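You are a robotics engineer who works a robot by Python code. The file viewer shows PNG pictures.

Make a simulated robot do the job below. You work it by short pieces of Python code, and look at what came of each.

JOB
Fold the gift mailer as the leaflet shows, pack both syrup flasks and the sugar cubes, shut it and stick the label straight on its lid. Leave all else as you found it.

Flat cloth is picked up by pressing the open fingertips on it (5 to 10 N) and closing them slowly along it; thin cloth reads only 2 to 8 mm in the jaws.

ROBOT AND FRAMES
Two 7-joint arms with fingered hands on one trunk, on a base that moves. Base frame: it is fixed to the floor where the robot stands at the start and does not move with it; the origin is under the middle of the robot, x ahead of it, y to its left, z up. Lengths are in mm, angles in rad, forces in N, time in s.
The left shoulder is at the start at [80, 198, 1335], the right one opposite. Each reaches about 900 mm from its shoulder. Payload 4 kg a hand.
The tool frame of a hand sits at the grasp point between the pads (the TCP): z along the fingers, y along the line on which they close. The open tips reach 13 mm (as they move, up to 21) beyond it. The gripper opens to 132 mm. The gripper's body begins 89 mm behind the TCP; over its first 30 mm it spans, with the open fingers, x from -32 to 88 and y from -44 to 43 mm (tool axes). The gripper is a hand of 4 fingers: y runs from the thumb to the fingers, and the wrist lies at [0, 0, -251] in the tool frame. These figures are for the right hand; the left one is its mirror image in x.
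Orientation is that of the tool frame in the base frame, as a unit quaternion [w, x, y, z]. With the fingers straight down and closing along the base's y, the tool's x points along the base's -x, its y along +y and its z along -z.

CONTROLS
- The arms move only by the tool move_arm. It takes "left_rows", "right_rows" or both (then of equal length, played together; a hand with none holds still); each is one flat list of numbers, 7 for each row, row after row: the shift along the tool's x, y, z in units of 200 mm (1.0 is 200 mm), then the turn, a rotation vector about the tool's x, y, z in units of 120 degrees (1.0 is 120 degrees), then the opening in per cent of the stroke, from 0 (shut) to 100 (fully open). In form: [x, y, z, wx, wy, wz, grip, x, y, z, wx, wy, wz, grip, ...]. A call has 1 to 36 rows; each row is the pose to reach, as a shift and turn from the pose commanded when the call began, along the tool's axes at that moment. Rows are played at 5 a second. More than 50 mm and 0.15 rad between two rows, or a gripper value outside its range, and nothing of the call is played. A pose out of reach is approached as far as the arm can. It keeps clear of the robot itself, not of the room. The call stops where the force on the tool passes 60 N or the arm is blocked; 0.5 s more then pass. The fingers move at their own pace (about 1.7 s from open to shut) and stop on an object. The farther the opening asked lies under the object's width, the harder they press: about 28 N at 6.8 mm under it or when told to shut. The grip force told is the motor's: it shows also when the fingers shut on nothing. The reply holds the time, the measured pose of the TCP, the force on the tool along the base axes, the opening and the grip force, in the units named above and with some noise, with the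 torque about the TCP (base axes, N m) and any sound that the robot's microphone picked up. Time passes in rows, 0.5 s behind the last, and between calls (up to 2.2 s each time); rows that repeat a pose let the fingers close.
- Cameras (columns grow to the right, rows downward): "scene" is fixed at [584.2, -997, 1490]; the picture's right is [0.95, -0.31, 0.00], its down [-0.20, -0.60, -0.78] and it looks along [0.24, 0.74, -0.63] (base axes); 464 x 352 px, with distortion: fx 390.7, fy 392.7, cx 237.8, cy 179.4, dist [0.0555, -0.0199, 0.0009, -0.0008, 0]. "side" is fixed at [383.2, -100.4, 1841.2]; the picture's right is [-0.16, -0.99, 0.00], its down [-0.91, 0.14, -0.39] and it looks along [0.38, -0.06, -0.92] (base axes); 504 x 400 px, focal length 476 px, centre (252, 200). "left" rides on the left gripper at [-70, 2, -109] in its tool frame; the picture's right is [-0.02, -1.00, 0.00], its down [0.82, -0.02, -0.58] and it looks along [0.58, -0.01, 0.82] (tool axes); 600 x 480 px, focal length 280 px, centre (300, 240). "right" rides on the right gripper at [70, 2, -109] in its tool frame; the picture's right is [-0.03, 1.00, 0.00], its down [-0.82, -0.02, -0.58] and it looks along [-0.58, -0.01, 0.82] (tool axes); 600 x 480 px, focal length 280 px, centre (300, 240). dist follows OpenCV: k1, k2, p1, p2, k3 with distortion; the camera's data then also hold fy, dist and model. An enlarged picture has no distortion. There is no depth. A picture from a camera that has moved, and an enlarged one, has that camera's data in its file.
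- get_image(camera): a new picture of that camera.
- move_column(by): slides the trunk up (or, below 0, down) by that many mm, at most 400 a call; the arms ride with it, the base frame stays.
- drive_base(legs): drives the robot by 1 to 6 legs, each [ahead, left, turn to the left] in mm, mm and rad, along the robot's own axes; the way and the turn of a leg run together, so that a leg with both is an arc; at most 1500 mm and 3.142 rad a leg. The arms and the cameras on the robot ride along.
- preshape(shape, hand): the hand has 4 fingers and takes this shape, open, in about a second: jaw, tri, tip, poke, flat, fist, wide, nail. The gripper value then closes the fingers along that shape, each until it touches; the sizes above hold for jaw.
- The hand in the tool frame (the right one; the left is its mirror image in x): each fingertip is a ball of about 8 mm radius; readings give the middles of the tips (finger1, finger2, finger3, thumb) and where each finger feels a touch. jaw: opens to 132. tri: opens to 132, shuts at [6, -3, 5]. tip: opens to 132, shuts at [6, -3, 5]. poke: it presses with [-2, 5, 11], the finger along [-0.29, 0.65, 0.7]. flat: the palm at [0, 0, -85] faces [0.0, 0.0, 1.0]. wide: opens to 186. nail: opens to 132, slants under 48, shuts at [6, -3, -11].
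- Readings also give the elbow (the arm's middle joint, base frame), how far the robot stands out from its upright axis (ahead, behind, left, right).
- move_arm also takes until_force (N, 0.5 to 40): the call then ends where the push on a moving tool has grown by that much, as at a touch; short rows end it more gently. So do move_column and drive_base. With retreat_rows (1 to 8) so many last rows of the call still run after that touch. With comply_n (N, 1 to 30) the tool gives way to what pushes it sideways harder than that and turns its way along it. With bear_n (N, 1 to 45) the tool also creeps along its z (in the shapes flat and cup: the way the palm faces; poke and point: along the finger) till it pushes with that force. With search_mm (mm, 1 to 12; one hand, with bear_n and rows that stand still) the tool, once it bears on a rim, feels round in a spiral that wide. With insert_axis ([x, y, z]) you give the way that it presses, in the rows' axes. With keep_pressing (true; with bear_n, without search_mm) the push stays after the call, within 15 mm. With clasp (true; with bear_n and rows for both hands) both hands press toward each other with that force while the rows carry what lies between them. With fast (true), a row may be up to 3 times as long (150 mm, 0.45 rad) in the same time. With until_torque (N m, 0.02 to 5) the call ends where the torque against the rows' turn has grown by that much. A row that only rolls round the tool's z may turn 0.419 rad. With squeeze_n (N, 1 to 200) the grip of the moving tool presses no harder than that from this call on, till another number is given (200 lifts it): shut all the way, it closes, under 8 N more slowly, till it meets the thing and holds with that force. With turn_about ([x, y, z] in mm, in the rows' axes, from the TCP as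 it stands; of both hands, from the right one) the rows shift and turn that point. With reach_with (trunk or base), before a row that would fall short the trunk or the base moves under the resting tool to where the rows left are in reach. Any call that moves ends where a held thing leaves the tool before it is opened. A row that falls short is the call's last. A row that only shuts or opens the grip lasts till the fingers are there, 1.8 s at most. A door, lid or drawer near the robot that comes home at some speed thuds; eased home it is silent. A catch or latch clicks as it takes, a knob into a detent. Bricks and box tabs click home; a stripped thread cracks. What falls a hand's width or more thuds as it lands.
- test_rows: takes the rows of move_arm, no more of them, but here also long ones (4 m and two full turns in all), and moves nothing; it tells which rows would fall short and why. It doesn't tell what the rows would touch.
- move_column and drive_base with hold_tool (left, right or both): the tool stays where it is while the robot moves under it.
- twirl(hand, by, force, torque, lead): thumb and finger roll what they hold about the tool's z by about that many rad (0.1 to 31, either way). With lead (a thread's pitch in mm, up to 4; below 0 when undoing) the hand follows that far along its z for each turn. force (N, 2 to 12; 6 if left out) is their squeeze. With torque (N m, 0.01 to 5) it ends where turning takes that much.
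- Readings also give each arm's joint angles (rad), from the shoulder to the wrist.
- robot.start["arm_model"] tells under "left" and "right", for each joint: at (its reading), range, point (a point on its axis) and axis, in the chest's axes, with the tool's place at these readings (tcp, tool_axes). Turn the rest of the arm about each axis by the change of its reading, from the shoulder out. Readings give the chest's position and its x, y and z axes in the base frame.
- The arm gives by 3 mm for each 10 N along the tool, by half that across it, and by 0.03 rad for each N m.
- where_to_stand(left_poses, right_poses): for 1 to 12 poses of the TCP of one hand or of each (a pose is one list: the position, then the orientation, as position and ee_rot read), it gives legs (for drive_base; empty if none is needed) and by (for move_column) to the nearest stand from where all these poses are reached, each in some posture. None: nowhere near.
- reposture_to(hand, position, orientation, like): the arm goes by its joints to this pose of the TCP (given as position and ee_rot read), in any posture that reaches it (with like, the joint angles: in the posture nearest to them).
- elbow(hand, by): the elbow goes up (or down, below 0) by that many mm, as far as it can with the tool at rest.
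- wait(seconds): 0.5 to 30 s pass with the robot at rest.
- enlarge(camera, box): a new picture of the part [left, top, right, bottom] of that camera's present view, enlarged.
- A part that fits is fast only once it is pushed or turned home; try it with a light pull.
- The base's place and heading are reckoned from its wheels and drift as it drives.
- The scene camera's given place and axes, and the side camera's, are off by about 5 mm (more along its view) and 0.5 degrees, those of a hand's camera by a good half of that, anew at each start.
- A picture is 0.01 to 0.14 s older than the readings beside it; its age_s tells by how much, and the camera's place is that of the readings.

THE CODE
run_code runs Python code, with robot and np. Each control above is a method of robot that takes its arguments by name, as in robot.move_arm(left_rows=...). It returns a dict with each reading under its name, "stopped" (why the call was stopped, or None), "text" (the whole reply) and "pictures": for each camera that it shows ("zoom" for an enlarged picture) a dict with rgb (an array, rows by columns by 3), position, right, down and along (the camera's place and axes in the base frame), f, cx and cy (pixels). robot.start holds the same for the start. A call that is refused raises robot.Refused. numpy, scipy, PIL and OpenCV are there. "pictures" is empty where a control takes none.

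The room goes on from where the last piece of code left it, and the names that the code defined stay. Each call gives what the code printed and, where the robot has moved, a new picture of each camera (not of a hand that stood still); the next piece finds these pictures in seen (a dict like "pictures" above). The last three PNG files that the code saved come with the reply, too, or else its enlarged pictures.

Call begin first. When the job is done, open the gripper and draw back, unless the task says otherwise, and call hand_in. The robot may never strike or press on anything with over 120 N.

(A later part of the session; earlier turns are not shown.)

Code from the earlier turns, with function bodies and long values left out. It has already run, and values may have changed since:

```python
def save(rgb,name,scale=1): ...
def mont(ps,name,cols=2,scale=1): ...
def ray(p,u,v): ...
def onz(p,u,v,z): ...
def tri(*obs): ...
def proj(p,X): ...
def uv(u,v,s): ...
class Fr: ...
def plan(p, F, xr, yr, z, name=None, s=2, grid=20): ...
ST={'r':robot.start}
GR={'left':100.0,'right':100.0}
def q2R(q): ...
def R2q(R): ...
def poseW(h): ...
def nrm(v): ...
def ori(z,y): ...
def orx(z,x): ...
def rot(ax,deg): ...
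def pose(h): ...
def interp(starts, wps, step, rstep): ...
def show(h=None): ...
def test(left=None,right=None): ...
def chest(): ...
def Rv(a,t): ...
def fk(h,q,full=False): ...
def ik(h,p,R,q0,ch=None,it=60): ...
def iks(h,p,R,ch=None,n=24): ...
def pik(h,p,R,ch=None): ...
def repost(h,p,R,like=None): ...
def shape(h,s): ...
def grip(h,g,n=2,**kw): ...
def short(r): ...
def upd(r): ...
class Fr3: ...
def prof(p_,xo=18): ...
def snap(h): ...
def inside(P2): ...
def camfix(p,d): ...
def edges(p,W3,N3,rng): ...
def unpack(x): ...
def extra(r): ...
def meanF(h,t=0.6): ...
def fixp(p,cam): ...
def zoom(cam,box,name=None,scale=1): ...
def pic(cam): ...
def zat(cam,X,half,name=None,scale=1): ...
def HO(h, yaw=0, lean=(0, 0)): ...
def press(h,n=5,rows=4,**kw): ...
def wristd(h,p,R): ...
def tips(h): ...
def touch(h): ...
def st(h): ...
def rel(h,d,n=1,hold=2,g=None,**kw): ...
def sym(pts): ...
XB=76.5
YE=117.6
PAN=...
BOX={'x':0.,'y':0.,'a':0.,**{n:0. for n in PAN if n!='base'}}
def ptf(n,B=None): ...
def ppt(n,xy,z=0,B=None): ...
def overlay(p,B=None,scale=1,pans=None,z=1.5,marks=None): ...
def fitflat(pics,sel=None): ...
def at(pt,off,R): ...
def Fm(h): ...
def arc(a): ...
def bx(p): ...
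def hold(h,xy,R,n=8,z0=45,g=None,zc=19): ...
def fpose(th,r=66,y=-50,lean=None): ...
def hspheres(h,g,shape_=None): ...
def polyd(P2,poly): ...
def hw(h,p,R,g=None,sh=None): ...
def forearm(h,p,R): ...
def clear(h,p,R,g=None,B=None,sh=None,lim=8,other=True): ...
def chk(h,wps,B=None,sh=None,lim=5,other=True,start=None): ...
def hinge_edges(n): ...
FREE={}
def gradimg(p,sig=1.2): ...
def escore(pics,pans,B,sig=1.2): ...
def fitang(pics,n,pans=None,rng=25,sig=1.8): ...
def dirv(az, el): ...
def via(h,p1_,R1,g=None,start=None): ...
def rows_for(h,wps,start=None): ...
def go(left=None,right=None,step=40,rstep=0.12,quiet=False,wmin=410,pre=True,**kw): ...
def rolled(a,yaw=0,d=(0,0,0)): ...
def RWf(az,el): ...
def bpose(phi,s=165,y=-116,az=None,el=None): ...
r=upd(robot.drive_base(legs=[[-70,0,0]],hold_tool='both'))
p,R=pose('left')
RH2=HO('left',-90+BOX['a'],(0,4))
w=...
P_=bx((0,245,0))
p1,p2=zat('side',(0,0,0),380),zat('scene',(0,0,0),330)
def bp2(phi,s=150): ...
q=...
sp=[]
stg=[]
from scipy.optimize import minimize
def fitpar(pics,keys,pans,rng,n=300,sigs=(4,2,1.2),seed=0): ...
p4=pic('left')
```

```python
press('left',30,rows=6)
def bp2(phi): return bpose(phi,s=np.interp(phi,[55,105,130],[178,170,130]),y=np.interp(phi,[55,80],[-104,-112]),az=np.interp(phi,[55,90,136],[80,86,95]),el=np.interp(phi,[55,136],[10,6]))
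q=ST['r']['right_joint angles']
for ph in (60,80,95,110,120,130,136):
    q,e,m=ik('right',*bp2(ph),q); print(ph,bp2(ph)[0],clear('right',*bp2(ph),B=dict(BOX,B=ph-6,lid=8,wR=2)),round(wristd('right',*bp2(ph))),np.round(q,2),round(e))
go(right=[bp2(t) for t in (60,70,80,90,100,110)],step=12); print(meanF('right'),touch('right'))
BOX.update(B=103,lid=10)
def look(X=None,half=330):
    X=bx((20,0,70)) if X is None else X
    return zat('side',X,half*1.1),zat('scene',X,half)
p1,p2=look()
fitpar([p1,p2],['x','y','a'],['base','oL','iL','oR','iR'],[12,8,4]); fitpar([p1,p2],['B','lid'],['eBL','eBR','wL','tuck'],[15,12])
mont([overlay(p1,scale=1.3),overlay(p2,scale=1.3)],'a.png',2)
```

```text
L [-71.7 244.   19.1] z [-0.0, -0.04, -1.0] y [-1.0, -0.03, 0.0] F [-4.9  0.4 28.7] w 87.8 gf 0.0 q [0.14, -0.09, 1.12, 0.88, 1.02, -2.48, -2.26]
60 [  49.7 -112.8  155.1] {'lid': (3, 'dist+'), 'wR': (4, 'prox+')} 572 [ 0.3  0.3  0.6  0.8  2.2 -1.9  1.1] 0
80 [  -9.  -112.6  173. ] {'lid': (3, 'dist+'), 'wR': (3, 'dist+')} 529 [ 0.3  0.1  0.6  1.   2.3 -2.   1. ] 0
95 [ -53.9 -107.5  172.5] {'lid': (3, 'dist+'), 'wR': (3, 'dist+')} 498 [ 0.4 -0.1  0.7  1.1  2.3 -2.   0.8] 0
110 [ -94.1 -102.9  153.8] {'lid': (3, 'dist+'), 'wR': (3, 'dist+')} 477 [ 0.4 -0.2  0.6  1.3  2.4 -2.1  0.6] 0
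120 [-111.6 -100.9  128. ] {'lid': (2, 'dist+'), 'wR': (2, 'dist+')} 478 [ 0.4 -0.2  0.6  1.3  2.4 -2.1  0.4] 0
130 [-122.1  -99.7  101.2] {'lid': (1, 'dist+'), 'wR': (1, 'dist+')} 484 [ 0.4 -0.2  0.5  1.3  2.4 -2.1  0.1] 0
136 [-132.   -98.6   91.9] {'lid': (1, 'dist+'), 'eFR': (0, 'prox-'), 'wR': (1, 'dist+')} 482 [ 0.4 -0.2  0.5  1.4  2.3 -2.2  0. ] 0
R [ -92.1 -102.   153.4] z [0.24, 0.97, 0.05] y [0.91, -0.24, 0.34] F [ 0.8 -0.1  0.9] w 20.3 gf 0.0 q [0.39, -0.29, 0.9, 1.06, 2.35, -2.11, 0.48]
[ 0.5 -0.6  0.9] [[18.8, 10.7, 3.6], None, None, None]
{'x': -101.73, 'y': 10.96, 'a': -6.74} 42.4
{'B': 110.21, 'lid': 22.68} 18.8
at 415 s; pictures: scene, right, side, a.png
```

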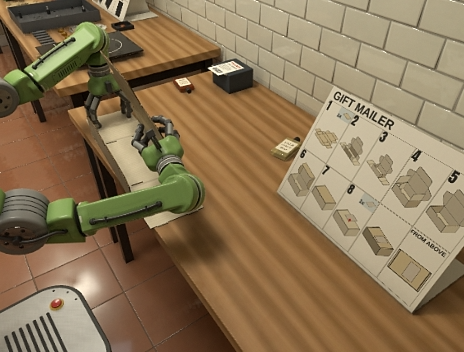

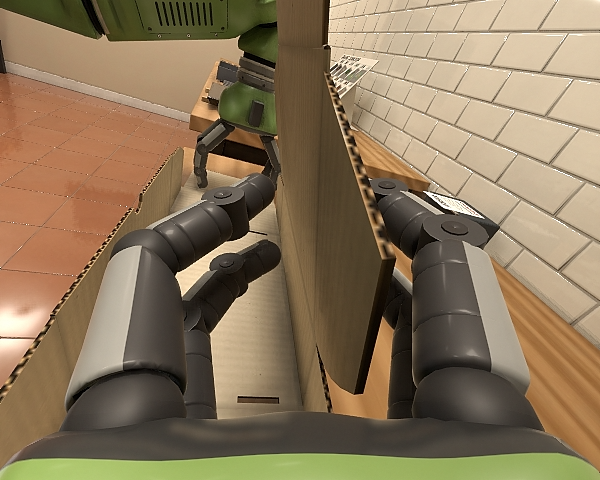

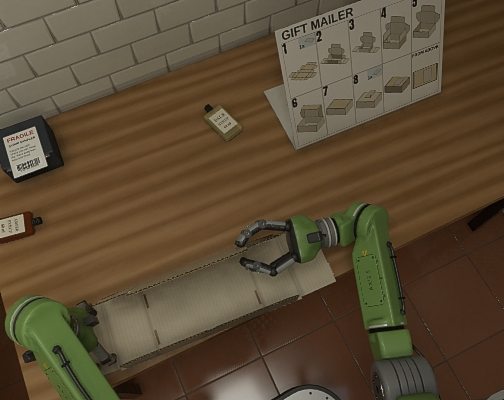

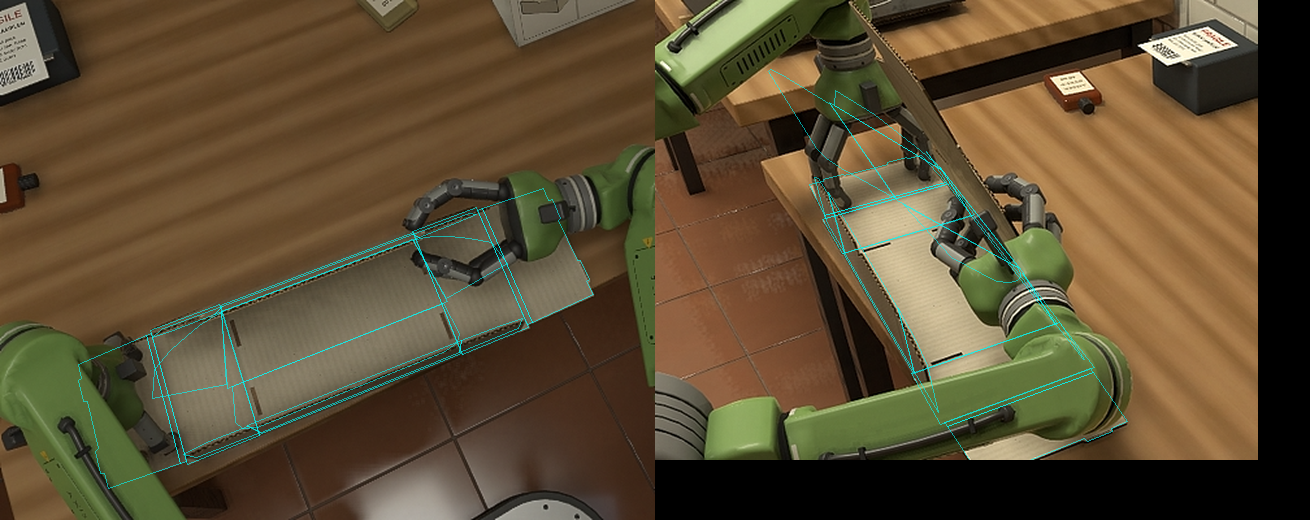

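```python
go(right=[bp2(t) for t in (115,120,126)],step=10,quiet=True); print(meanF('right'),touch('right'))
for t in (115,105,97,90):
    go(right=[bp2(t)],step=10,quiet=True); print(t,meanF('right'),touch('right'))
BOX.update(B=88,lid=0)
p1,p2=look(); p3=pic('right')
fitpar([p1,p2,p3],['B','lid'],['eBL','eBR','wL','wR','tuck'],[12,10])
mont([overlay(p2,scale=1.3),overlay(p3)],'a.png',2)
```

```text
[ 0.8 -0.4  1.5] [[19.0, 11.4, 5.2], [-18.6, 11.8, 5.4], None, None]
115 [ 0.7 -0.1  0.7] [[19.3, 11.8, 4.3], None, None, None]
105 [ 0.1 -0.3 -0. ] [[18.4, 12.7, 5.5], None, None, None]
97 [0.1 0.1 0.2] None
90 [ 0.4  0.  -0.2] None
{'B': 87.56, 'lid': -0.06} 43.3
at 425 s; pictures: scene, right, side, a.png
```

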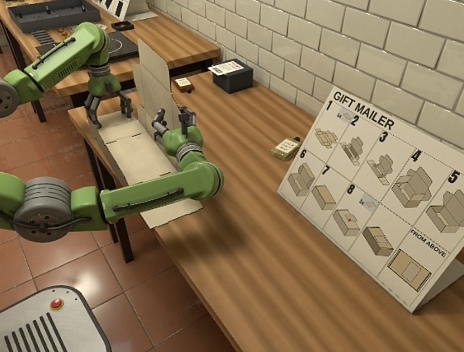

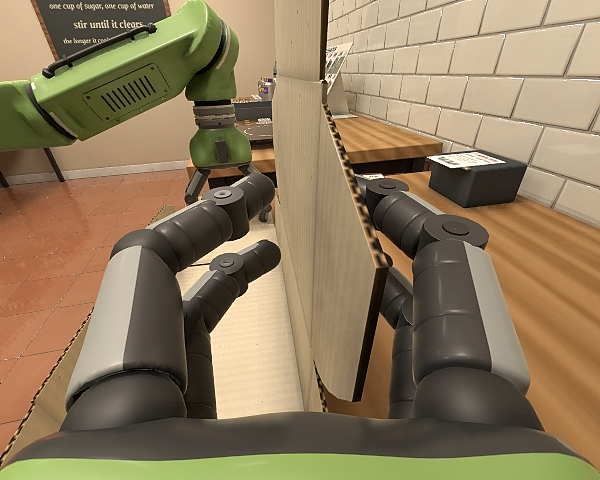

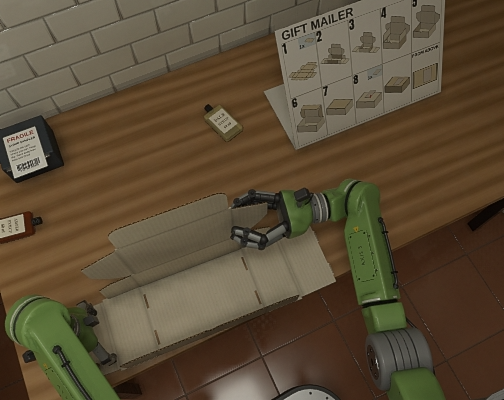

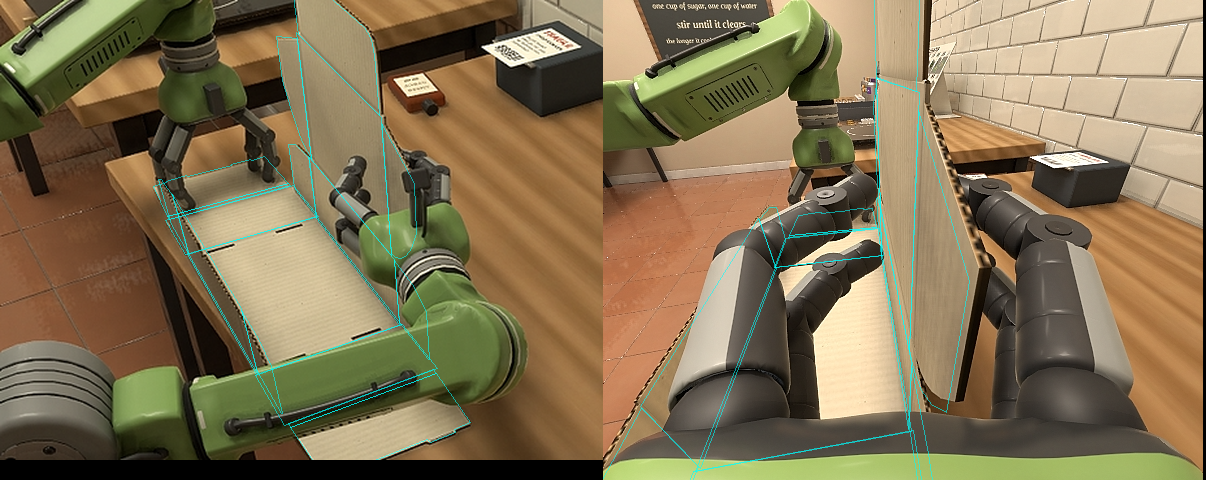

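```python
go(right=[bp2(t) for t in (100,110,120,125,128.5)],step=12,quiet=True)
go(right=[bp2(t) for t in (120,110,100,91)],step=12,quiet=True)
p,R=pose('right')
go(right=(p+rot('z',BOX['a'])@[0,-100,0],R),step=20)
BOX.update(B=90,lid=0,wR=0)
p1,p2=look(); p3=pic('right')
fitpar([p1,p2],['x','y','a'],['base','oL','iL','oR','iR'],[5,5,2],n=50)
fitpar([p1,p2,p3],['B','lid'],['eBL','eBR','wL','wR','tuck'],[6,6],n=60); fitang([p1,p2,p3],'F',['F','eFL','eFR'],rng=8)
mont([overlay(p2,scale=1.3),overlay(p3)],'a.png',2)
```

```text
R [ -54.  -208.6  175.3] z [0.26, 0.96, 0.07] y [0.96, -0.26, 0.01] F [-0.3  0.3 -0.2] w 20.4 gf 0.0 q [0.57, 0.03, 0.83, 0.77, 2.55, -2.37, 0.96]
{'x': -103.29, 'y': 11.01, 'a': -6.7} 48.5
{'B': 87.56, 'lid': 1.21} 52.6
F 90.5 q 1.8;
at 432 s; pictures: scene, right, side, a.png
```

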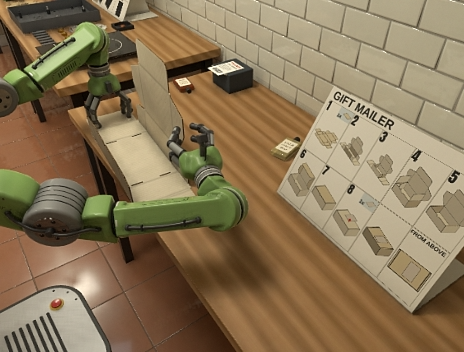

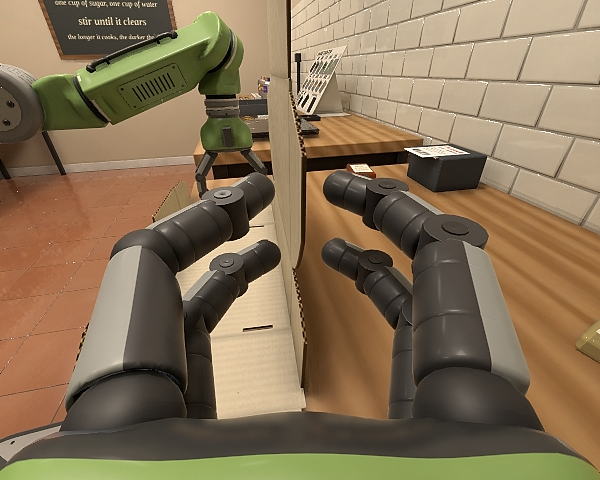

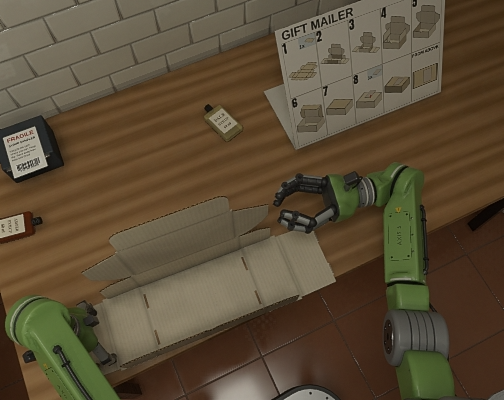

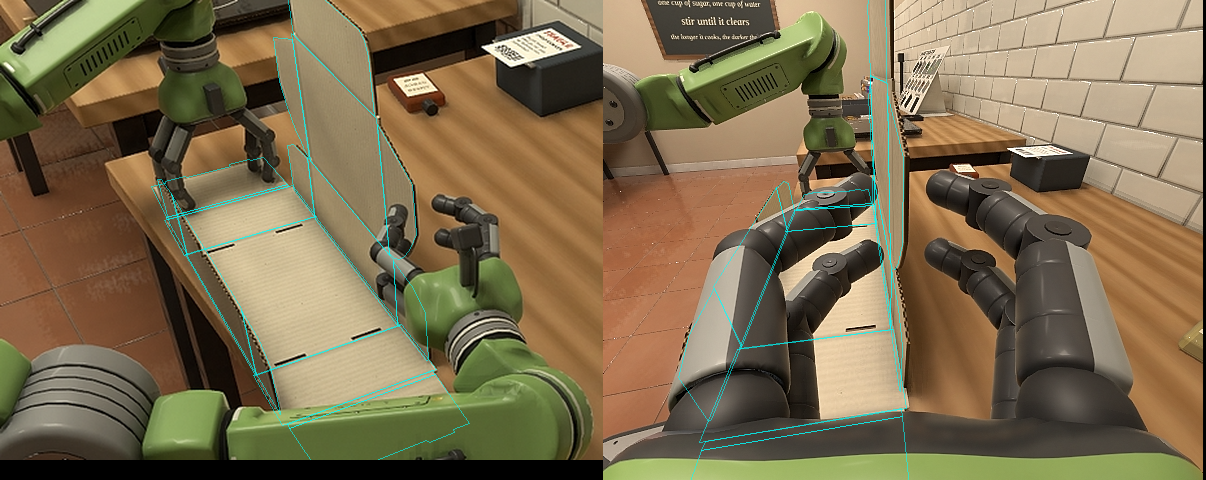

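```python
def cpose(h,n,ang,xy,R,ref,side=-1,g=2,sh='jaw',B=None):
    B=dict(B or BOX,**{n:ang}); Rp,t=ptf(n,B); p=ppt(n,xy,side*9.8,B)-R@np.array(ref,float)
    X,r_,nm=hw(h,p,R,g,sh); L=(X-t)@Rp; d2=polyd(L[:,:2],PAN[n][3]); m=d2<r_
    gap=(side*L[m,2]-1.5-np.sqrt(r_[m]**2-d2[m]**2)).min()
    return p-side*Rp[:,2]*gap,R,g
def BZ(R): return rot('z',BOX['a'])@R
def earB(h,psi):
    s_=-1 if h=='right' else 1; az=np.interp(psi,[0,130],[98,48]); R=ori(dirv(az,36),[0,0,-1])
    if h=='left': R=MIR(R)
    return cpose(h,'eB'+h[0].upper(),psi,(XB+40,s_*(YE+56)),BZ(R),(18*s_,0,5))
def MIR(R): return np.diag([1,-1,1])@R@np.diag([-1,1,1])
def plancheck(h,n,f,angs,B=None):
    q=None
    for a in angs:
        w=f(a)
        if q is None:
            sols=iks(h,w[0],w[1],n=10); q0=np.array(ST['r'][h+'_joint angles']); q=min(sols,key=lambda s:np.abs(s[0]-q0)[4:6].sum())[0] if sols else q0
        q,e,m=ik(h,w[0],w[1],q); c=clear(h,*w,B=dict(B or BOX,**{n:a}),sh='jaw' if len(w)>2 and ST['r'][h+'_shape']=='jaw' else None); print(a,w[0],c,round(wristd(h,w[0],w[1])),np.round(q,1).tolist(),'' if e<2 else 'IKERR %d'%e)
plancheck('right','eBR',lambda a:earB('right',a),(0,30,60,90,110,128))
def earF(h,psi):
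    s_=-1 if h=='right' else 1; az=np.interp(psi,[0,130],[95,135]); R=ori(dirv(az,50),[0,0,-1])
    if h=='left': R=MIR(R)
    return cpose(h,'eF'+h[0].upper(),psi,(-XB-42,s_*(YE+56)),BZ(R),(-18*s_,0,5))
plancheck('right','eFR',lambda a:earF('right',a),(0,30,60,90,110,128),B=dict(BOX,eBR=90))
```

```text
0 [ -15.  -175.7   44. ] {'eBR': (0, 'mid-')} 581 [0.3, 0.4, 0.8, 0.5, 1.8, -2.4, 2.2] 
30 [ -44.1 -175.7   45.2] {'eBR': (0, 'mid-')} 520 [0.4, -0.0, 1.1, 0.6, 1.7, -2.2, 2.3] 
60 [ -69.3 -161.9   46.2] {'eBR': (0, 'mid-')} 459 [0.4, -0.4, 1.2, 0.9, 1.6, -2.0, 2.4] 
90 [ -84.  -137.8   46.9] {'eBR': (0, 'mid-')} 406 [0.3, -0.6, 1.1, 1.2, 1.5, -1.8, 2.5] 
110 [ -85.7 -119.2   47. ] {'eBR': (0, 'mid-')} 381 [0.2, -0.6, 1.0, 1.4, 1.3, -1.6, 2.6] 
128 [ -81.5 -103.1   46.8] {'eBR': (0, 'mid-')} 366 [0.1, -0.7, 1.0, 1.6, 1.1, -1.4, 2.7] 
0 [-228.4 -153.9   47.5] {'eFR': (0, 'dist+')} 354 [0.4, -0.8, 1.4, 1.3, 1.8, -2.7, 2.6] 
30 [-200.8 -159.4   47.3] {'eFR': (0, 'mid-')} 399 [0.3, -0.7, 1.5, 0.9, 1.9, -2.7, 2.5] 
60 [-174.7 -153.    47.1] {'eFR': (0, 'mid-')} 440 [0.3, -0.5, 1.5, 0.6, 1.9, -2.8, 2.4] 
90 [-154.2 -135.    46.9] {'eFR': (0, 'mid-'), 'wR': (-9, 'cam')} 474 [0.2, -0.3, 1.5, 0.4, 1.8, -2.8, 2.3] 
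110 [-146.5 -118.    46.9] {'eFR': (0, 'mid-'), 'wR': (-15, 'cam')} 491 [0.1, -0.2, 1.5, 0.3, 1.8, -2.8, 2.3] 
128 [-145.2 -100.9   46.9] {'lid': (-8, 'cam'), 'eFR': (0, 'mid-'), 'eBR': (-5, 'mid+'), 'wR': (-15, 'cam')} 502 [0.1, -0.1, 1.4, 0.3, 1.8, -2.8, 2.3]
at 432 s; pictures: none, as the robot has not moved
```

```python
p,R=pose('right'); go(right=(p+[-50,-20,0],R),quiet=True)
r=upd(robot.move_column(by=60,hold_tool='both')); extra(r)
r=upd(robot.drive_base(legs=[[-75,0,0]],hold_tool='both')); extra(r); print(chest()[0]); show()
press('left',25,rows=6)
def earB(h,psi):
    s_=-1 if h=='right' else 1; az=np.interp(psi,[0,130],[92,50]); R=ori(dirv(az,36),[0,0,-1])
    if h=='left': R=MIR(R)
    return cpose(h,'eB'+h[0].upper(),psi,(XB+40,s_*(YE+56)),BZ(R),(18*s_,0,5))
def earF(h,psi):
    s_=-1 if h=='right' else 1; az=np.interp(psi,[0,130],[90,132]); R=ori(dirv(az,36),[0,0,1])
    if h=='left': R=MIR(R)
    return cpose(h,'eF'+h[0].upper(),psi,(-XB-40,s_*(YE+56)),BZ(R),(18*s_,0,5))
p1,p2=look(); fitpar([p1,p2],['x','y','a'],['base','oL','iL','oR','iR'],[5,5,2],n=50)
plancheck('right','eBR',lambda a:earB('right',a),(0,30,60,90,110,128))
plancheck('right','eFR',lambda a:earF('right',a),(0,30,60,90,110,128),B=dict(BOX,eBR=90))
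```

```text
[-667.4   -8.7  477.1]
L [-71.  243.7  19.2] z [-0.0, -0.04, -1.0] y [-1.0, -0.03, 0.0] F [-5.9  1.5 29.8] w 87.1 gf 0.0 q [0.12, 0.31, 0.73, 0.65, 0.77, -2.12, -2.5]
R [-103.6 -228.9  173.6] z [0.26, 0.96, 0.07] y [0.97, -0.26, 0.01] F [-0.5  0.1  0.5] w 20.4 gf 0.0 q [0.58, 0.25, 0.66, 0.5, 2.5, -2.41, 0.76]
L [-70.8 243.9  19.2] z [-0.01, -0.05, -1.0] y [-1.0, -0.03, 0.01] F [-4.5  2.8 25.1] w 87.0 gf 0.1 q [0.12, 0.32, 0.73, 0.65, 0.78, -2.12, -2.5]
{'x': -103.22, 'y': 11.03, 'a': -6.76} 45.2
0 [ -16.1 -177.6   44. ] {'eBR': (0, 'mid-')} 646 [0.3, 1.0, -0.1, 0.4, 1.5, -1.9, 1.8] 
30 [ -45.1 -176.7   45.2] {'eBR': (0, 'mid-')} 591 [0.3, 0.4, 0.5, 0.7, 1.6, -2.0, 2.1] 
60 [ -69.9 -162.4   46.2] {'eBR': (0, 'mid-')} 536 [0.3, -0.0, 0.9, 0.7, 1.5, -1.8, 2.2] 
90 [ -84.2 -137.9   46.9] {'eBR': (0, 'mid-')} 491 [0.3, -0.3, 1.1, 0.8, 1.4, -1.6, 2.3] 
110 [ -85.6 -119.1   47. ] {'eBR': (0, 'mid-')} 470 [0.2, -0.4, 1.1, 0.9, 1.3, -1.4, 2.3] 
128 [ -81.  -102.8   46.8] {'eBR': (0, 'mid-')} 458 [0.1, -0.5, 1.1, 1.0, 1.1, -1.2, 2.4] 
0 [-228.3 -153.    44.6] {'eFR': (0, 'mid+')} 463 [0.4, -0.5, 1.2, 0.9, 1.8, -2.3, -0.9] 
30 [-200.2 -158.3   44.4] {'eFR': (0, 'mid+')} 512 [0.4, -0.2, 1.1, 0.6, 1.8, -2.4, -1.0] 
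60 [-173.3 -150.    44.2] {'eFR': (0, 'mid+')} 557 [0.3, 0.1, 0.9, 0.5, 1.8, -2.5, -1.0] 
90 [-154.1 -130.    44. ] {'eFR': (0, 'mid+')} 594 [0.2, 0.4, 0.7, 0.4, 1.8, -2.6, -1.0] 
110 [-148.2 -112.5   44. ] {'eFR': (0, 'mid+'), 'eBR': (7, 'mid-')} 612 [0.2, 0.5, 0.5, 0.4, 1.8, -2.6, -1.1] 
128 [-148.5  -95.9   44.1] {'eFR': (0, 'mid+'), 'eBR': (-4, 'mid-'), 'wR': (-11, 'back')} 624 [0.1, 0.6, 0.4, 0.4, 1.8, -2.6, -1.1]
at 438 s; pictures: scene, right, side, 549_zoom.png, 550_zoom.png
```

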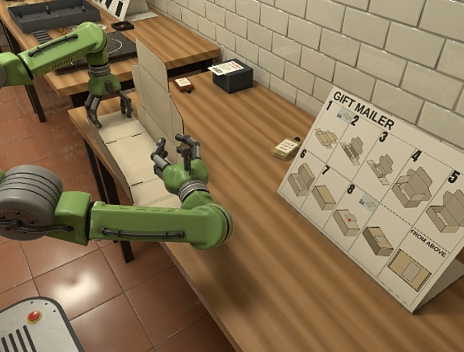

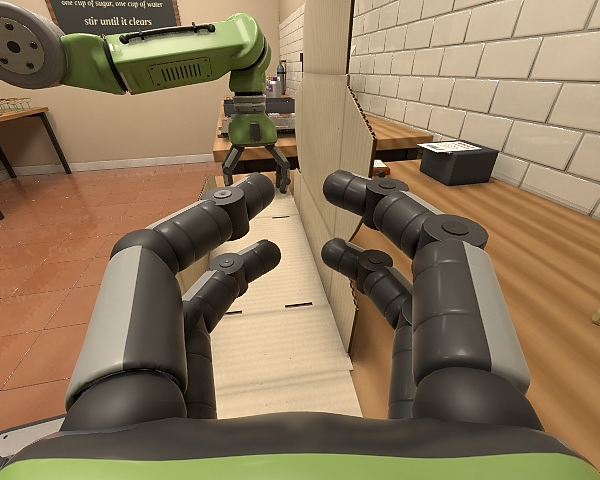

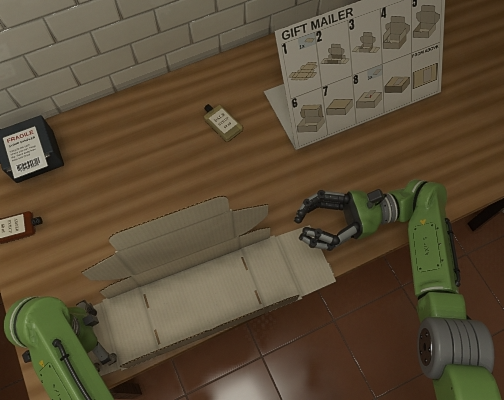

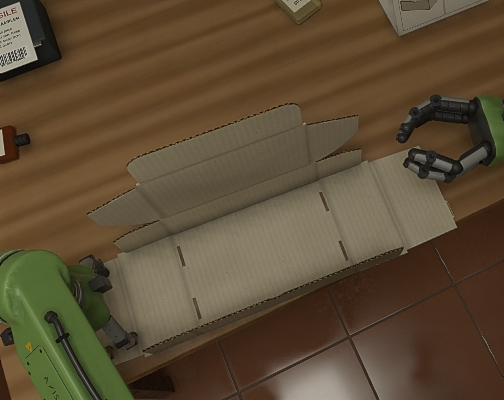

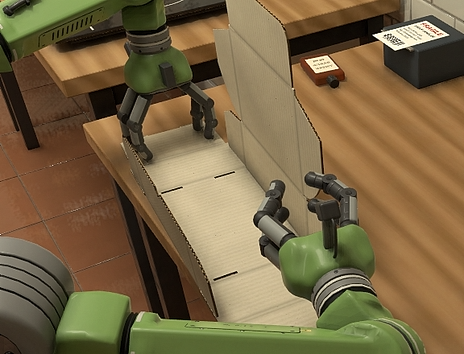

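```python
def earB(h,psi):
    s_=-1 if h=='right' else 1; az=np.interp(psi,[0,40,130],[86,78,50]); R=ori(dirv(az,36),[0,0,-1])
    if h=='left': R=MIR(R)
    return cpose(h,'eB'+h[0].upper(),psi,(XB+38,s_*(YE+56)),BZ(R),(18*s_,0,5))
def earF(h,psi):
    s_=-1 if h=='right' else 1; az=np.interp(psi,[0,130],[92,118]); R=ori(dirv(az,36),[0,0,1])
    if h=='left': R=MIR(R)
    return cpose(h,'eF'+h[0].upper(),psi,(-XB-38,s_*(YE+50)),BZ(R),(18*s_,0,5))
p0,R0,_=earB('right',-8)
p,R=pose('right')
w=via('right',(-90,-245,100),R0,2)+[(p0+[-10,-45,20],R0,2),(p0+[0,-35,5],R0,2),(p0,R0,2)]
chk('right',w); go(right=w)
for seg in ((0,10,20,30,45),(60,75,90),(100,110,120,127)):
    go(right=[earB('right',a) for a in seg],step=8,quiet=True); print(seg[-1],meanF('right'),touch('right'))
ims=[pic('right')]
go(right=[earB('right',a) for a in (115,100,85,70)],step=8,quiet=True); print(meanF('right'),touch('right'))
BOX['eBR']=88
p1,p2=look(bx((0,-80,50)),220); p3=pic('right')
fitpar([p1,p2],['x','y','a'],['base','oR','iR'],[5,5,2],n=50); fitang([p1,p2,p3],'eBR');fitang([p1,p2,p3],'B',['wR','wL','tuck','eBL'],rng=8)
mont([overlay(p1,scale=1.3),overlay(p3)],'a.png',2)
```

```text
R [  -5.2 -175.1   42.1] z [0.16, 0.79, -0.59] y [-0.11, -0.58, -0.81] F [-0.1  0.9 -1. ] w 2.2 gf 0.0 q [0.32, 0.73, 0.37, 0.22, 1.51, -1.83, 1.88]
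45 [ 2.4 -3.9  2.4] [None, None, [-23.0, -7.4, 12.5], None]
90 [ 0.1 -1.1  0.1] [None, None, [-23.0, -15.3, 11.0], None]
127 [-0.7 -1.   0.6] [None, None, [-17.7, -13.5, 11.9], [19.8, -10.7, 14.1]]
[-0.4  0.2  0.2] None
{'x': -106.02, 'y': 9.06, 'a': -7.84} 33.3
eBR 92.5 q 1.4; B 81.56 q 2.3;
at 453 s; pictures: scene, right, side, a.png
```

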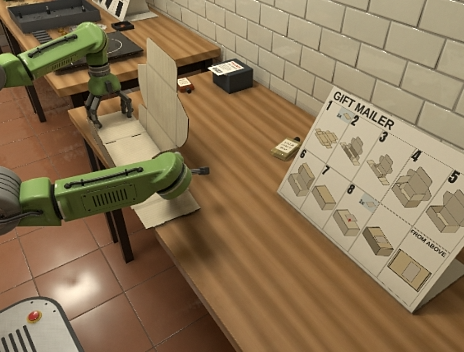

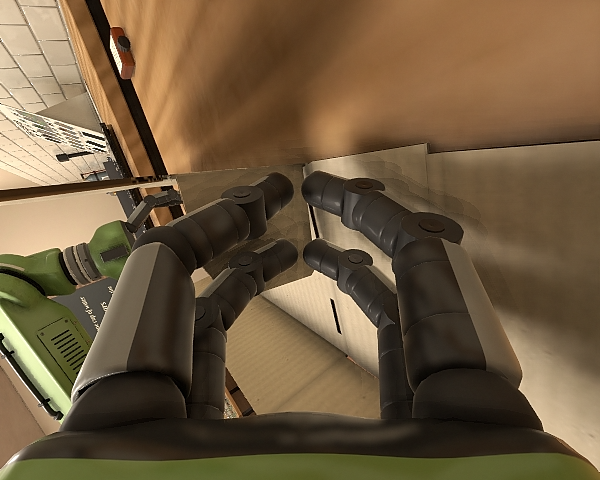

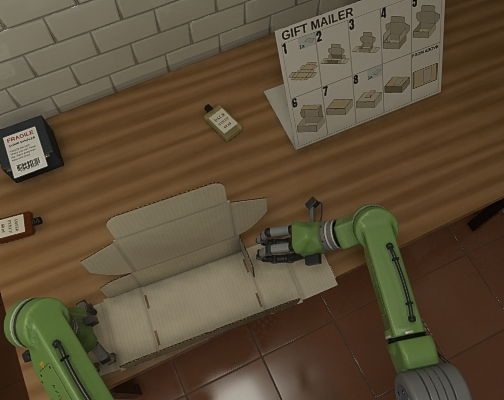

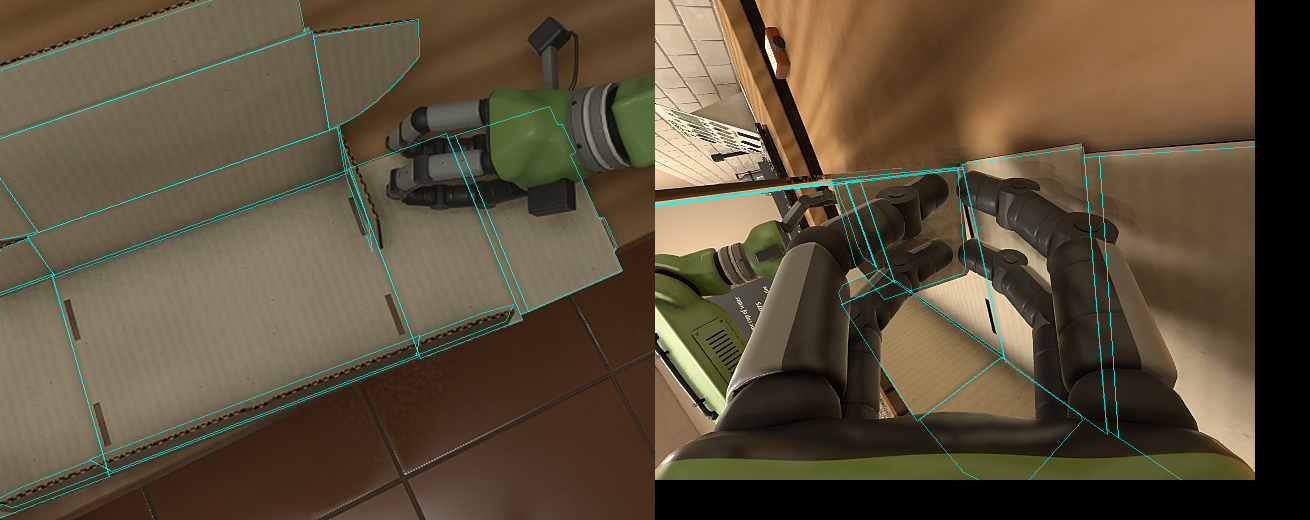

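```python
p,R=pose('right'); go(right=(p+[-30,-90,40],R),quiet=True)
def fitall(pics,keys,pans=None,sigs=(2.5,1.2),d=1.0):
    pans=pans or list(PAN); x=np.array([BOX[k_] for k_ in keys])
    f=lambda x,sig:-escore(pics,pans,dict(BOX,**dict(zip(keys,x))),sig)
    for sig in sigs: x=minimize(f,x,args=(sig,),method='Powell',options=dict(xtol=0.02,ftol=1e-3,direc=np.eye(len(x))*0.3*d),bounds=[(v-4*d*sig,v+4*d*sig) for v in x]).x
    BOX.update({k_:round(float(v),2) for k_,v in zip(keys,x)}); print({k_:BOX[k_] for k_ in keys})
p1,p2=zat('side',bx((20,-30,70)),290),zat('scene',bx((20,-30,90)),260)
fitpar([p1,p2],['x','y','a'],['base','oR','iR','oL','iL'],[4,4,1.5],n=80,sigs=(2,1.2))
fitang([p1,p2],'B',['eBL'],rng=10);fitang([p1,p2],'lid',['wR','wL','tuck'],rng=10);fitang([p1,p2],'F',['F','eFL','eFR'],rng=10);fitang([p1,p2],'eBR',rng=15)
mont([overlay(p1,scale=1.5),overlay(p2,scale=1.5)],'a.png',2)
```

```text
{'x': -106.53, 'y': 10.75, 'a': -7.67} 41.6
B 83.06 q 1.7; lid -1.29 q 2.5; F 90.0 q 2.3; eBR 89.5 q 1.8;
at 454 s; pictures: scene, right, side, a.png
```

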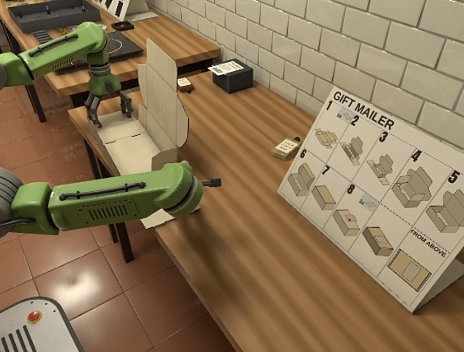

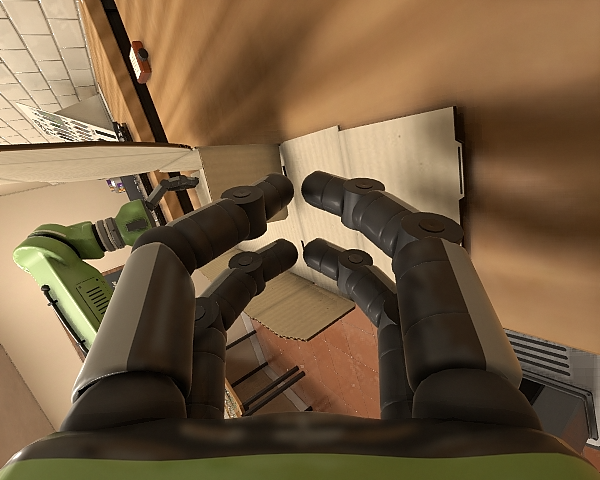

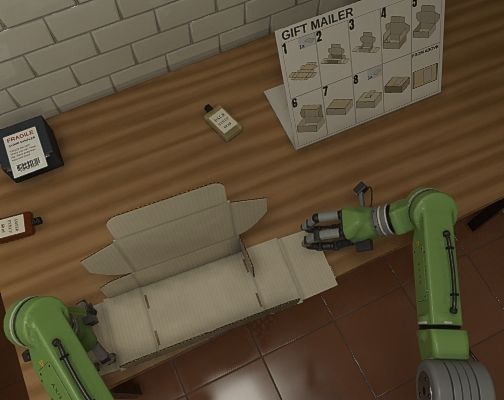

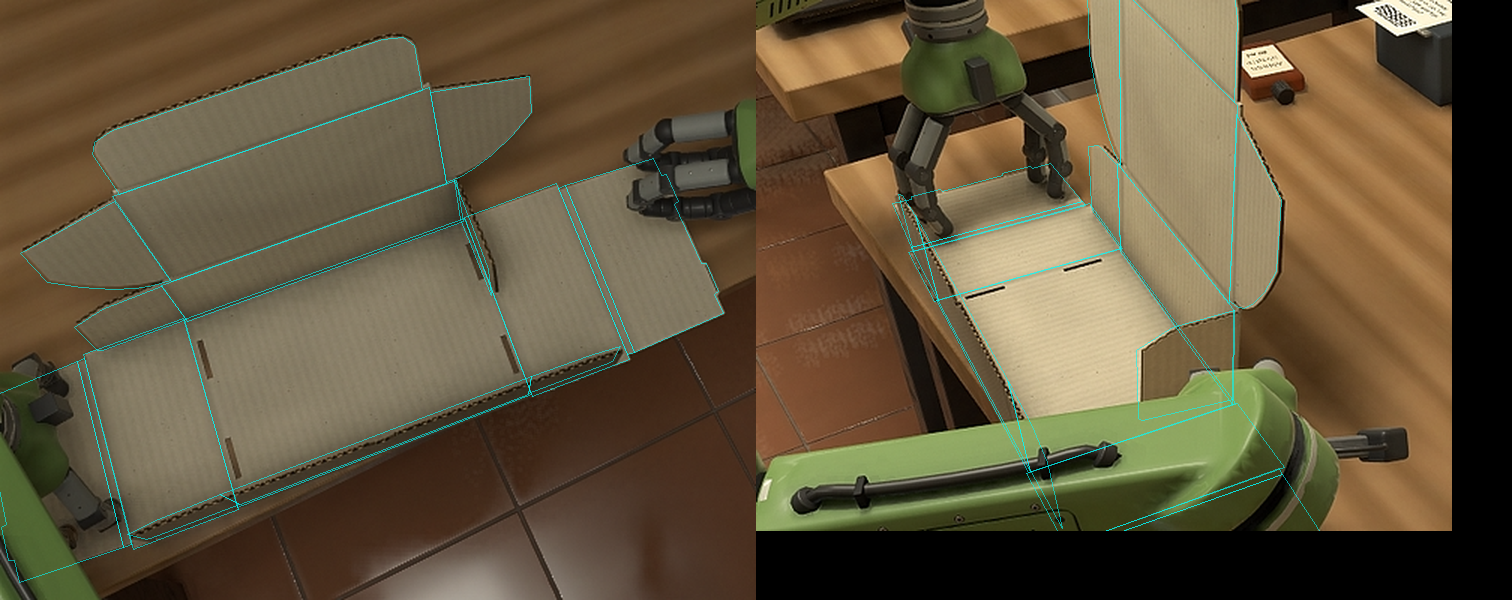

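```python
BOX.update(eBR=87)
plancheck('right','eFR',lambda a:earF('right',a),(-8,30,60,90,110,127))
p0,R0,_=earF('right',-8)
p,R=pose('right')
w=[(p+[-20,-25,40],R,2)]; go(right=w,quiet=True)
w=via('right',(-175,-285,105),R0,2); chk('right',w); go(right=w,quiet=True)
w=[(p0+[-12,-70,25],R0,2),(p0+[-5,-35,5],R0,2),(p0,R0,2)]
chk('right',w); go(right=w)
for seg in ((0,10,20,30,45),(60,75,90),(100,110,120,127)):
    go(right=[earF('right',a) for a in seg],step=8,quiet=True); print(seg[-1],meanF('right'),touch('right'))
go(right=[earF('right',a) for a in (115,100,85,70)],step=8,quiet=True); print(meanF('right'),touch('right'))
p,R=pose('right'); go(right=(p+[20,-100,60],R),quiet=True)
BOX['eFR']=88
def meas(keys,X=(20,-30,70),half=280,base=['base','oR','iR','oL','iL'],hands=(),rng=12,fig='a.png',brng=(5,5,2)):
    p1,p2=zat('side',bx(X),half*1.05),zat('scene',bx(X),half*0.95); P_=[p1,p2]+[pic(h) for h in hands]
    if base: fitpar([p1,p2],['x','y','a'],base,brng,n=80,sigs=(2.5,1.2))
    G={'B':['eBL','eBR'],'lid':['wR','wL','tuck'],'F':['F','eFL','eFR'],'oL':['oL','iL'],'oR':['oR','iR']}
    for k_ in keys: fitang(P_,k_,G.get(k_),rng=rng)
    print()
    if fig: mont([overlay(p1,scale=1.3),overlay(p2,scale=1.3)]+[overlay(p) for p in P_[2:]],fig,2)
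    return P_
meas(['eFR','eBR','F','B','lid']);
```

```text
-8 [-244.1 -142.    42.5] {'eFR': (0, 'mid-')} 445 [0.4, -0.5, 1.2, 1.0, 1.8, -2.4, -0.8] 
30 [-209.2 -151.    42.5] {'eFR': (0, 'mid+')} 490 [0.4, -0.3, 1.2, 0.7, 1.8, -2.4, -0.9] 
60 [-185.2 -144.2   42.5] {'eFR': (0, 'mid+')} 523 [0.3, -0.1, 1.1, 0.5, 1.8, -2.4, -0.9] 
90 [-167.4 -126.5   42.5] {'eFR': (0, 'mid+')} 550 [0.3, 0.1, 1.0, 0.5, 1.8, -2.5, -1.0] 
110 [-161.7 -110.3   42.5] {'eFR': (0, 'mid+')} 562 [0.2, 0.1, 0.9, 0.5, 1.8, -2.5, -1.0] 
127 [-158.9 -100.9   42.5] {'F': (8, 'mid+'), 'eFR': (0, 'mid+')} 572 [0.2, 0.2, 0.8, 0.5, 1.8, -2.5, -1.0] 
R [-247.2 -141.    43. ] z [0.08, 0.8, -0.59] y [0.06, 0.59, 0.81] F [-0.1  0.1 -0.1] w 3.7 gf 0.1 q [0.42, -0.5, 1.08, 1.02, 1.77, -2.32, -0.88]
45 [-2.6 -2.1  0.1] [None, [-24.0, 8.0, 9.7], None, None]
90 [-0.4 -1.3  0.1] [None, [-23.2, 14.8, 11.5], None, None]
127 [-0.1 -3.2 -0.2] [[21.2, 13.5, 9.8], None, None, None]
[0.4 0.  0.1] None
{'x': -101.05, 'y': 10.65, 'a': -6.47} 46.6
eFR 82.5 q 1.2; eBR 89.5 q 1.3; F 80.0 q 1.7; B 82.56 q 1.3; lid -0.29000000000000004 q 2.7;
at 476 s; pictures: scene, right, side, a.png
```

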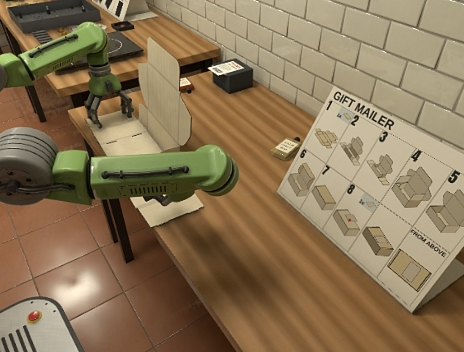

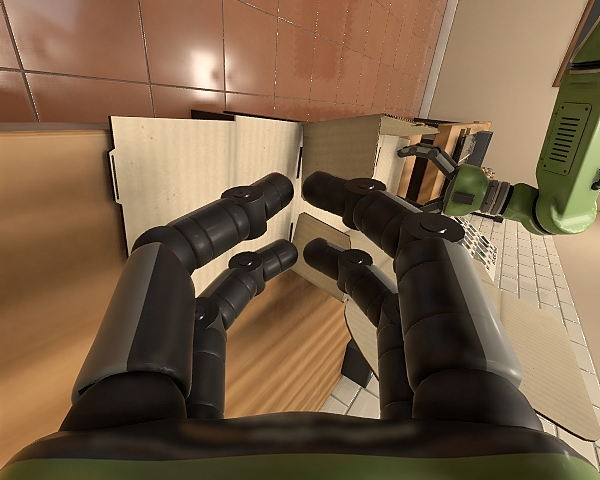

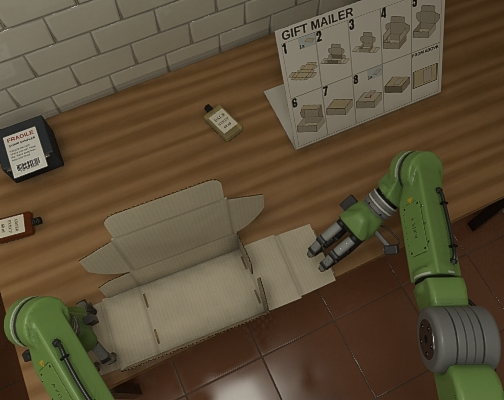

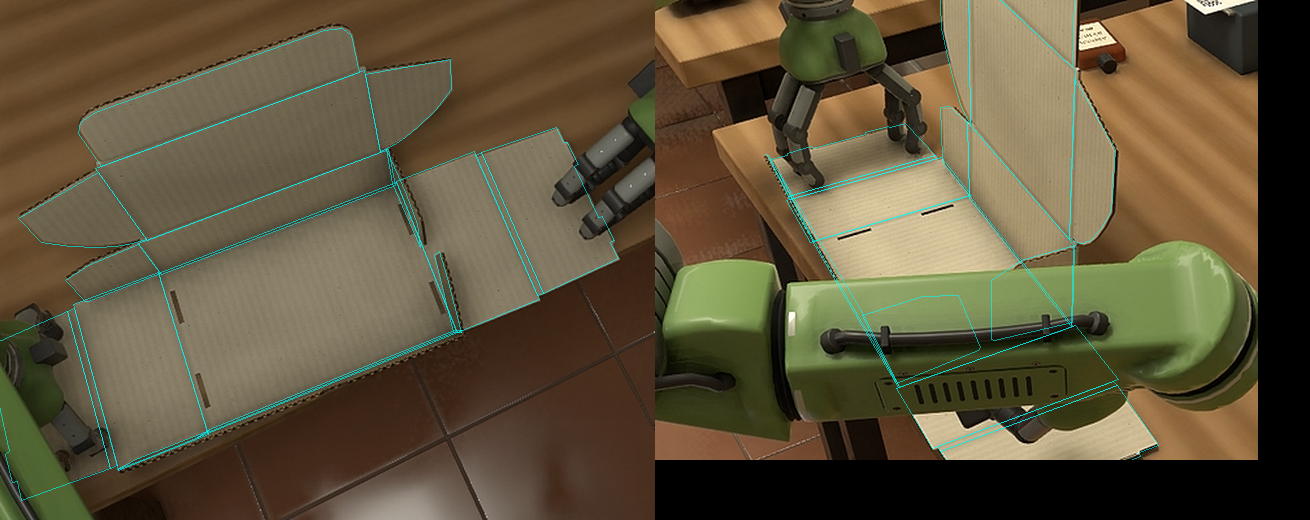

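```python
def holdat(h,xy,R,g,n=25,z0=100,pre=()):
    P_=bx((*xy,0)); w=list(pre)+[(P_+[0,0,z0],R,g),(P_+[0,0,28],R,g)]
    chk(h,w); go(**{h:w},quiet=True); go(**{h:(P_+[0,0,22],R)},step=5,quiet=True)
    go(**{h:(P_+[0,0,9],R)},step=1.5,until_force=4,quiet=True)
    r=upd(robot.move_arm(**{h+'_rows':[0,0,0,0,0,0,GR[h]]*7},bear_n=n,keep_pressing=True)); extra(r); st(h)
RH3=HO('right',90+BOX['a'],(0,-3))
holdat('right',(4,-245),RH3,64,pre=via('right',bx((4,-250,110)),RH3,40))
p,R=pose('left'); go(left=[(p+[0,0,12],R,66),(p+[-10,15,100],R,30)],step=15,quiet=True)
meas([],base=['base','oL','iL','oR'],fig=None)
plancheck('left','eBL',lambda a:earB('left',a),(-8,30,60,90,110,127))
plancheck('left','eFL',lambda a:earF('left',a),(-8,30,60,90,110,127),B=dict(BOX,eBL=88))
```

```text
STOPPED: stopped in row 5 (right hand): the force on the tool changed by as much as was asked; the commanded pose now lies on the row's line, as far along as the tool got
R [-124.9 -231.9   18.2] F [-1.4 -0.4 21.5] w 86.0 touch [[23.0, 53.7, 13.7], None, [-13.6, -53.1, 14.4], [23.1, -55.4, 13.3]]
{'x': -101.84, 'y': 9.68, 'a': -6.62} 36.4

-8 [ 39.3 170.7  39.3] {'eBL': (0, 'mid-')} 731 [0.3, 0.8, 0.1, 0.6, 1.6, -2.1, -2.8] IKERR 525
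30 [  2.8 179.9  44.1] {'eBL': (0, 'mid-')} 682 [0.3, 0.8, -0.1, 0.7, 1.6, -2.1, -3.0] IKERR 428
60 [-25.3 171.4  47.4] {'eBL': (0, 'mid-')} 629 [0.3, 0.8, -0.2, 0.8, 1.6, -1.9, -3.0] IKERR 378
90 [-45.3 149.8  49.5] {'eBL': (0, 'mid-')} 577 [0.3, 0.6, -0.2, 1.3, 1.5, -1.9, -3.0] IKERR 304
110 [-50.8 131.1  49.7] {'eBL': (0, 'mid-')} 550 [0.3, 0.4, -0.2, 1.4, 1.5, -1.8, -3.0] IKERR 278
127 [-49.8 114.7  49.2] {'eBL': (0, 'mid-')} 533 [0.2, 0.4, -0.2, 1.5, 1.4, -1.7, -3.0] IKERR 261
-8 [-206.2  192.3   37.8] {'eFL': (0, 'mid+')} 555 [0.4, 0.0, 1.0, 0.4, 1.8, -2.5, -1.1] 
30 [-171.2  194.8   43.7] {'eFL': (0, 'mid+')} 594 [0.4, 0.3, 0.7, 0.4, 1.8, -2.6, -1.1] 
60 [-147.8  182.1   48. ] {'eFL': (0, 'mid+')} 621 [0.3, 0.6, 0.4, 0.4, 1.8, -2.6, -1.1] 
90 [-134.3  158.5   50.6] {'eFL': (0, 'mid+')} 639 [0.3, 0.8, 0.1, 0.4, 1.7, -2.6, -1.2] 
110 [-133.5  140.2   51. ] {'eFL': (0, 'mid+')} 645 [0.2, 1.0, -0.1, 0.4, 1.7, -2.5, -1.3] 
127 [-134.4  129.5   51. ] {'eFL': (0, 'mid+')} 650 [0.2, 1.0, -0.1, 0.3, 1.6, -2.5, -1.4] IKERR 5
at 488 s; pictures: scene, right, left, side, 609_zoom.png, 610_zoom.png
```

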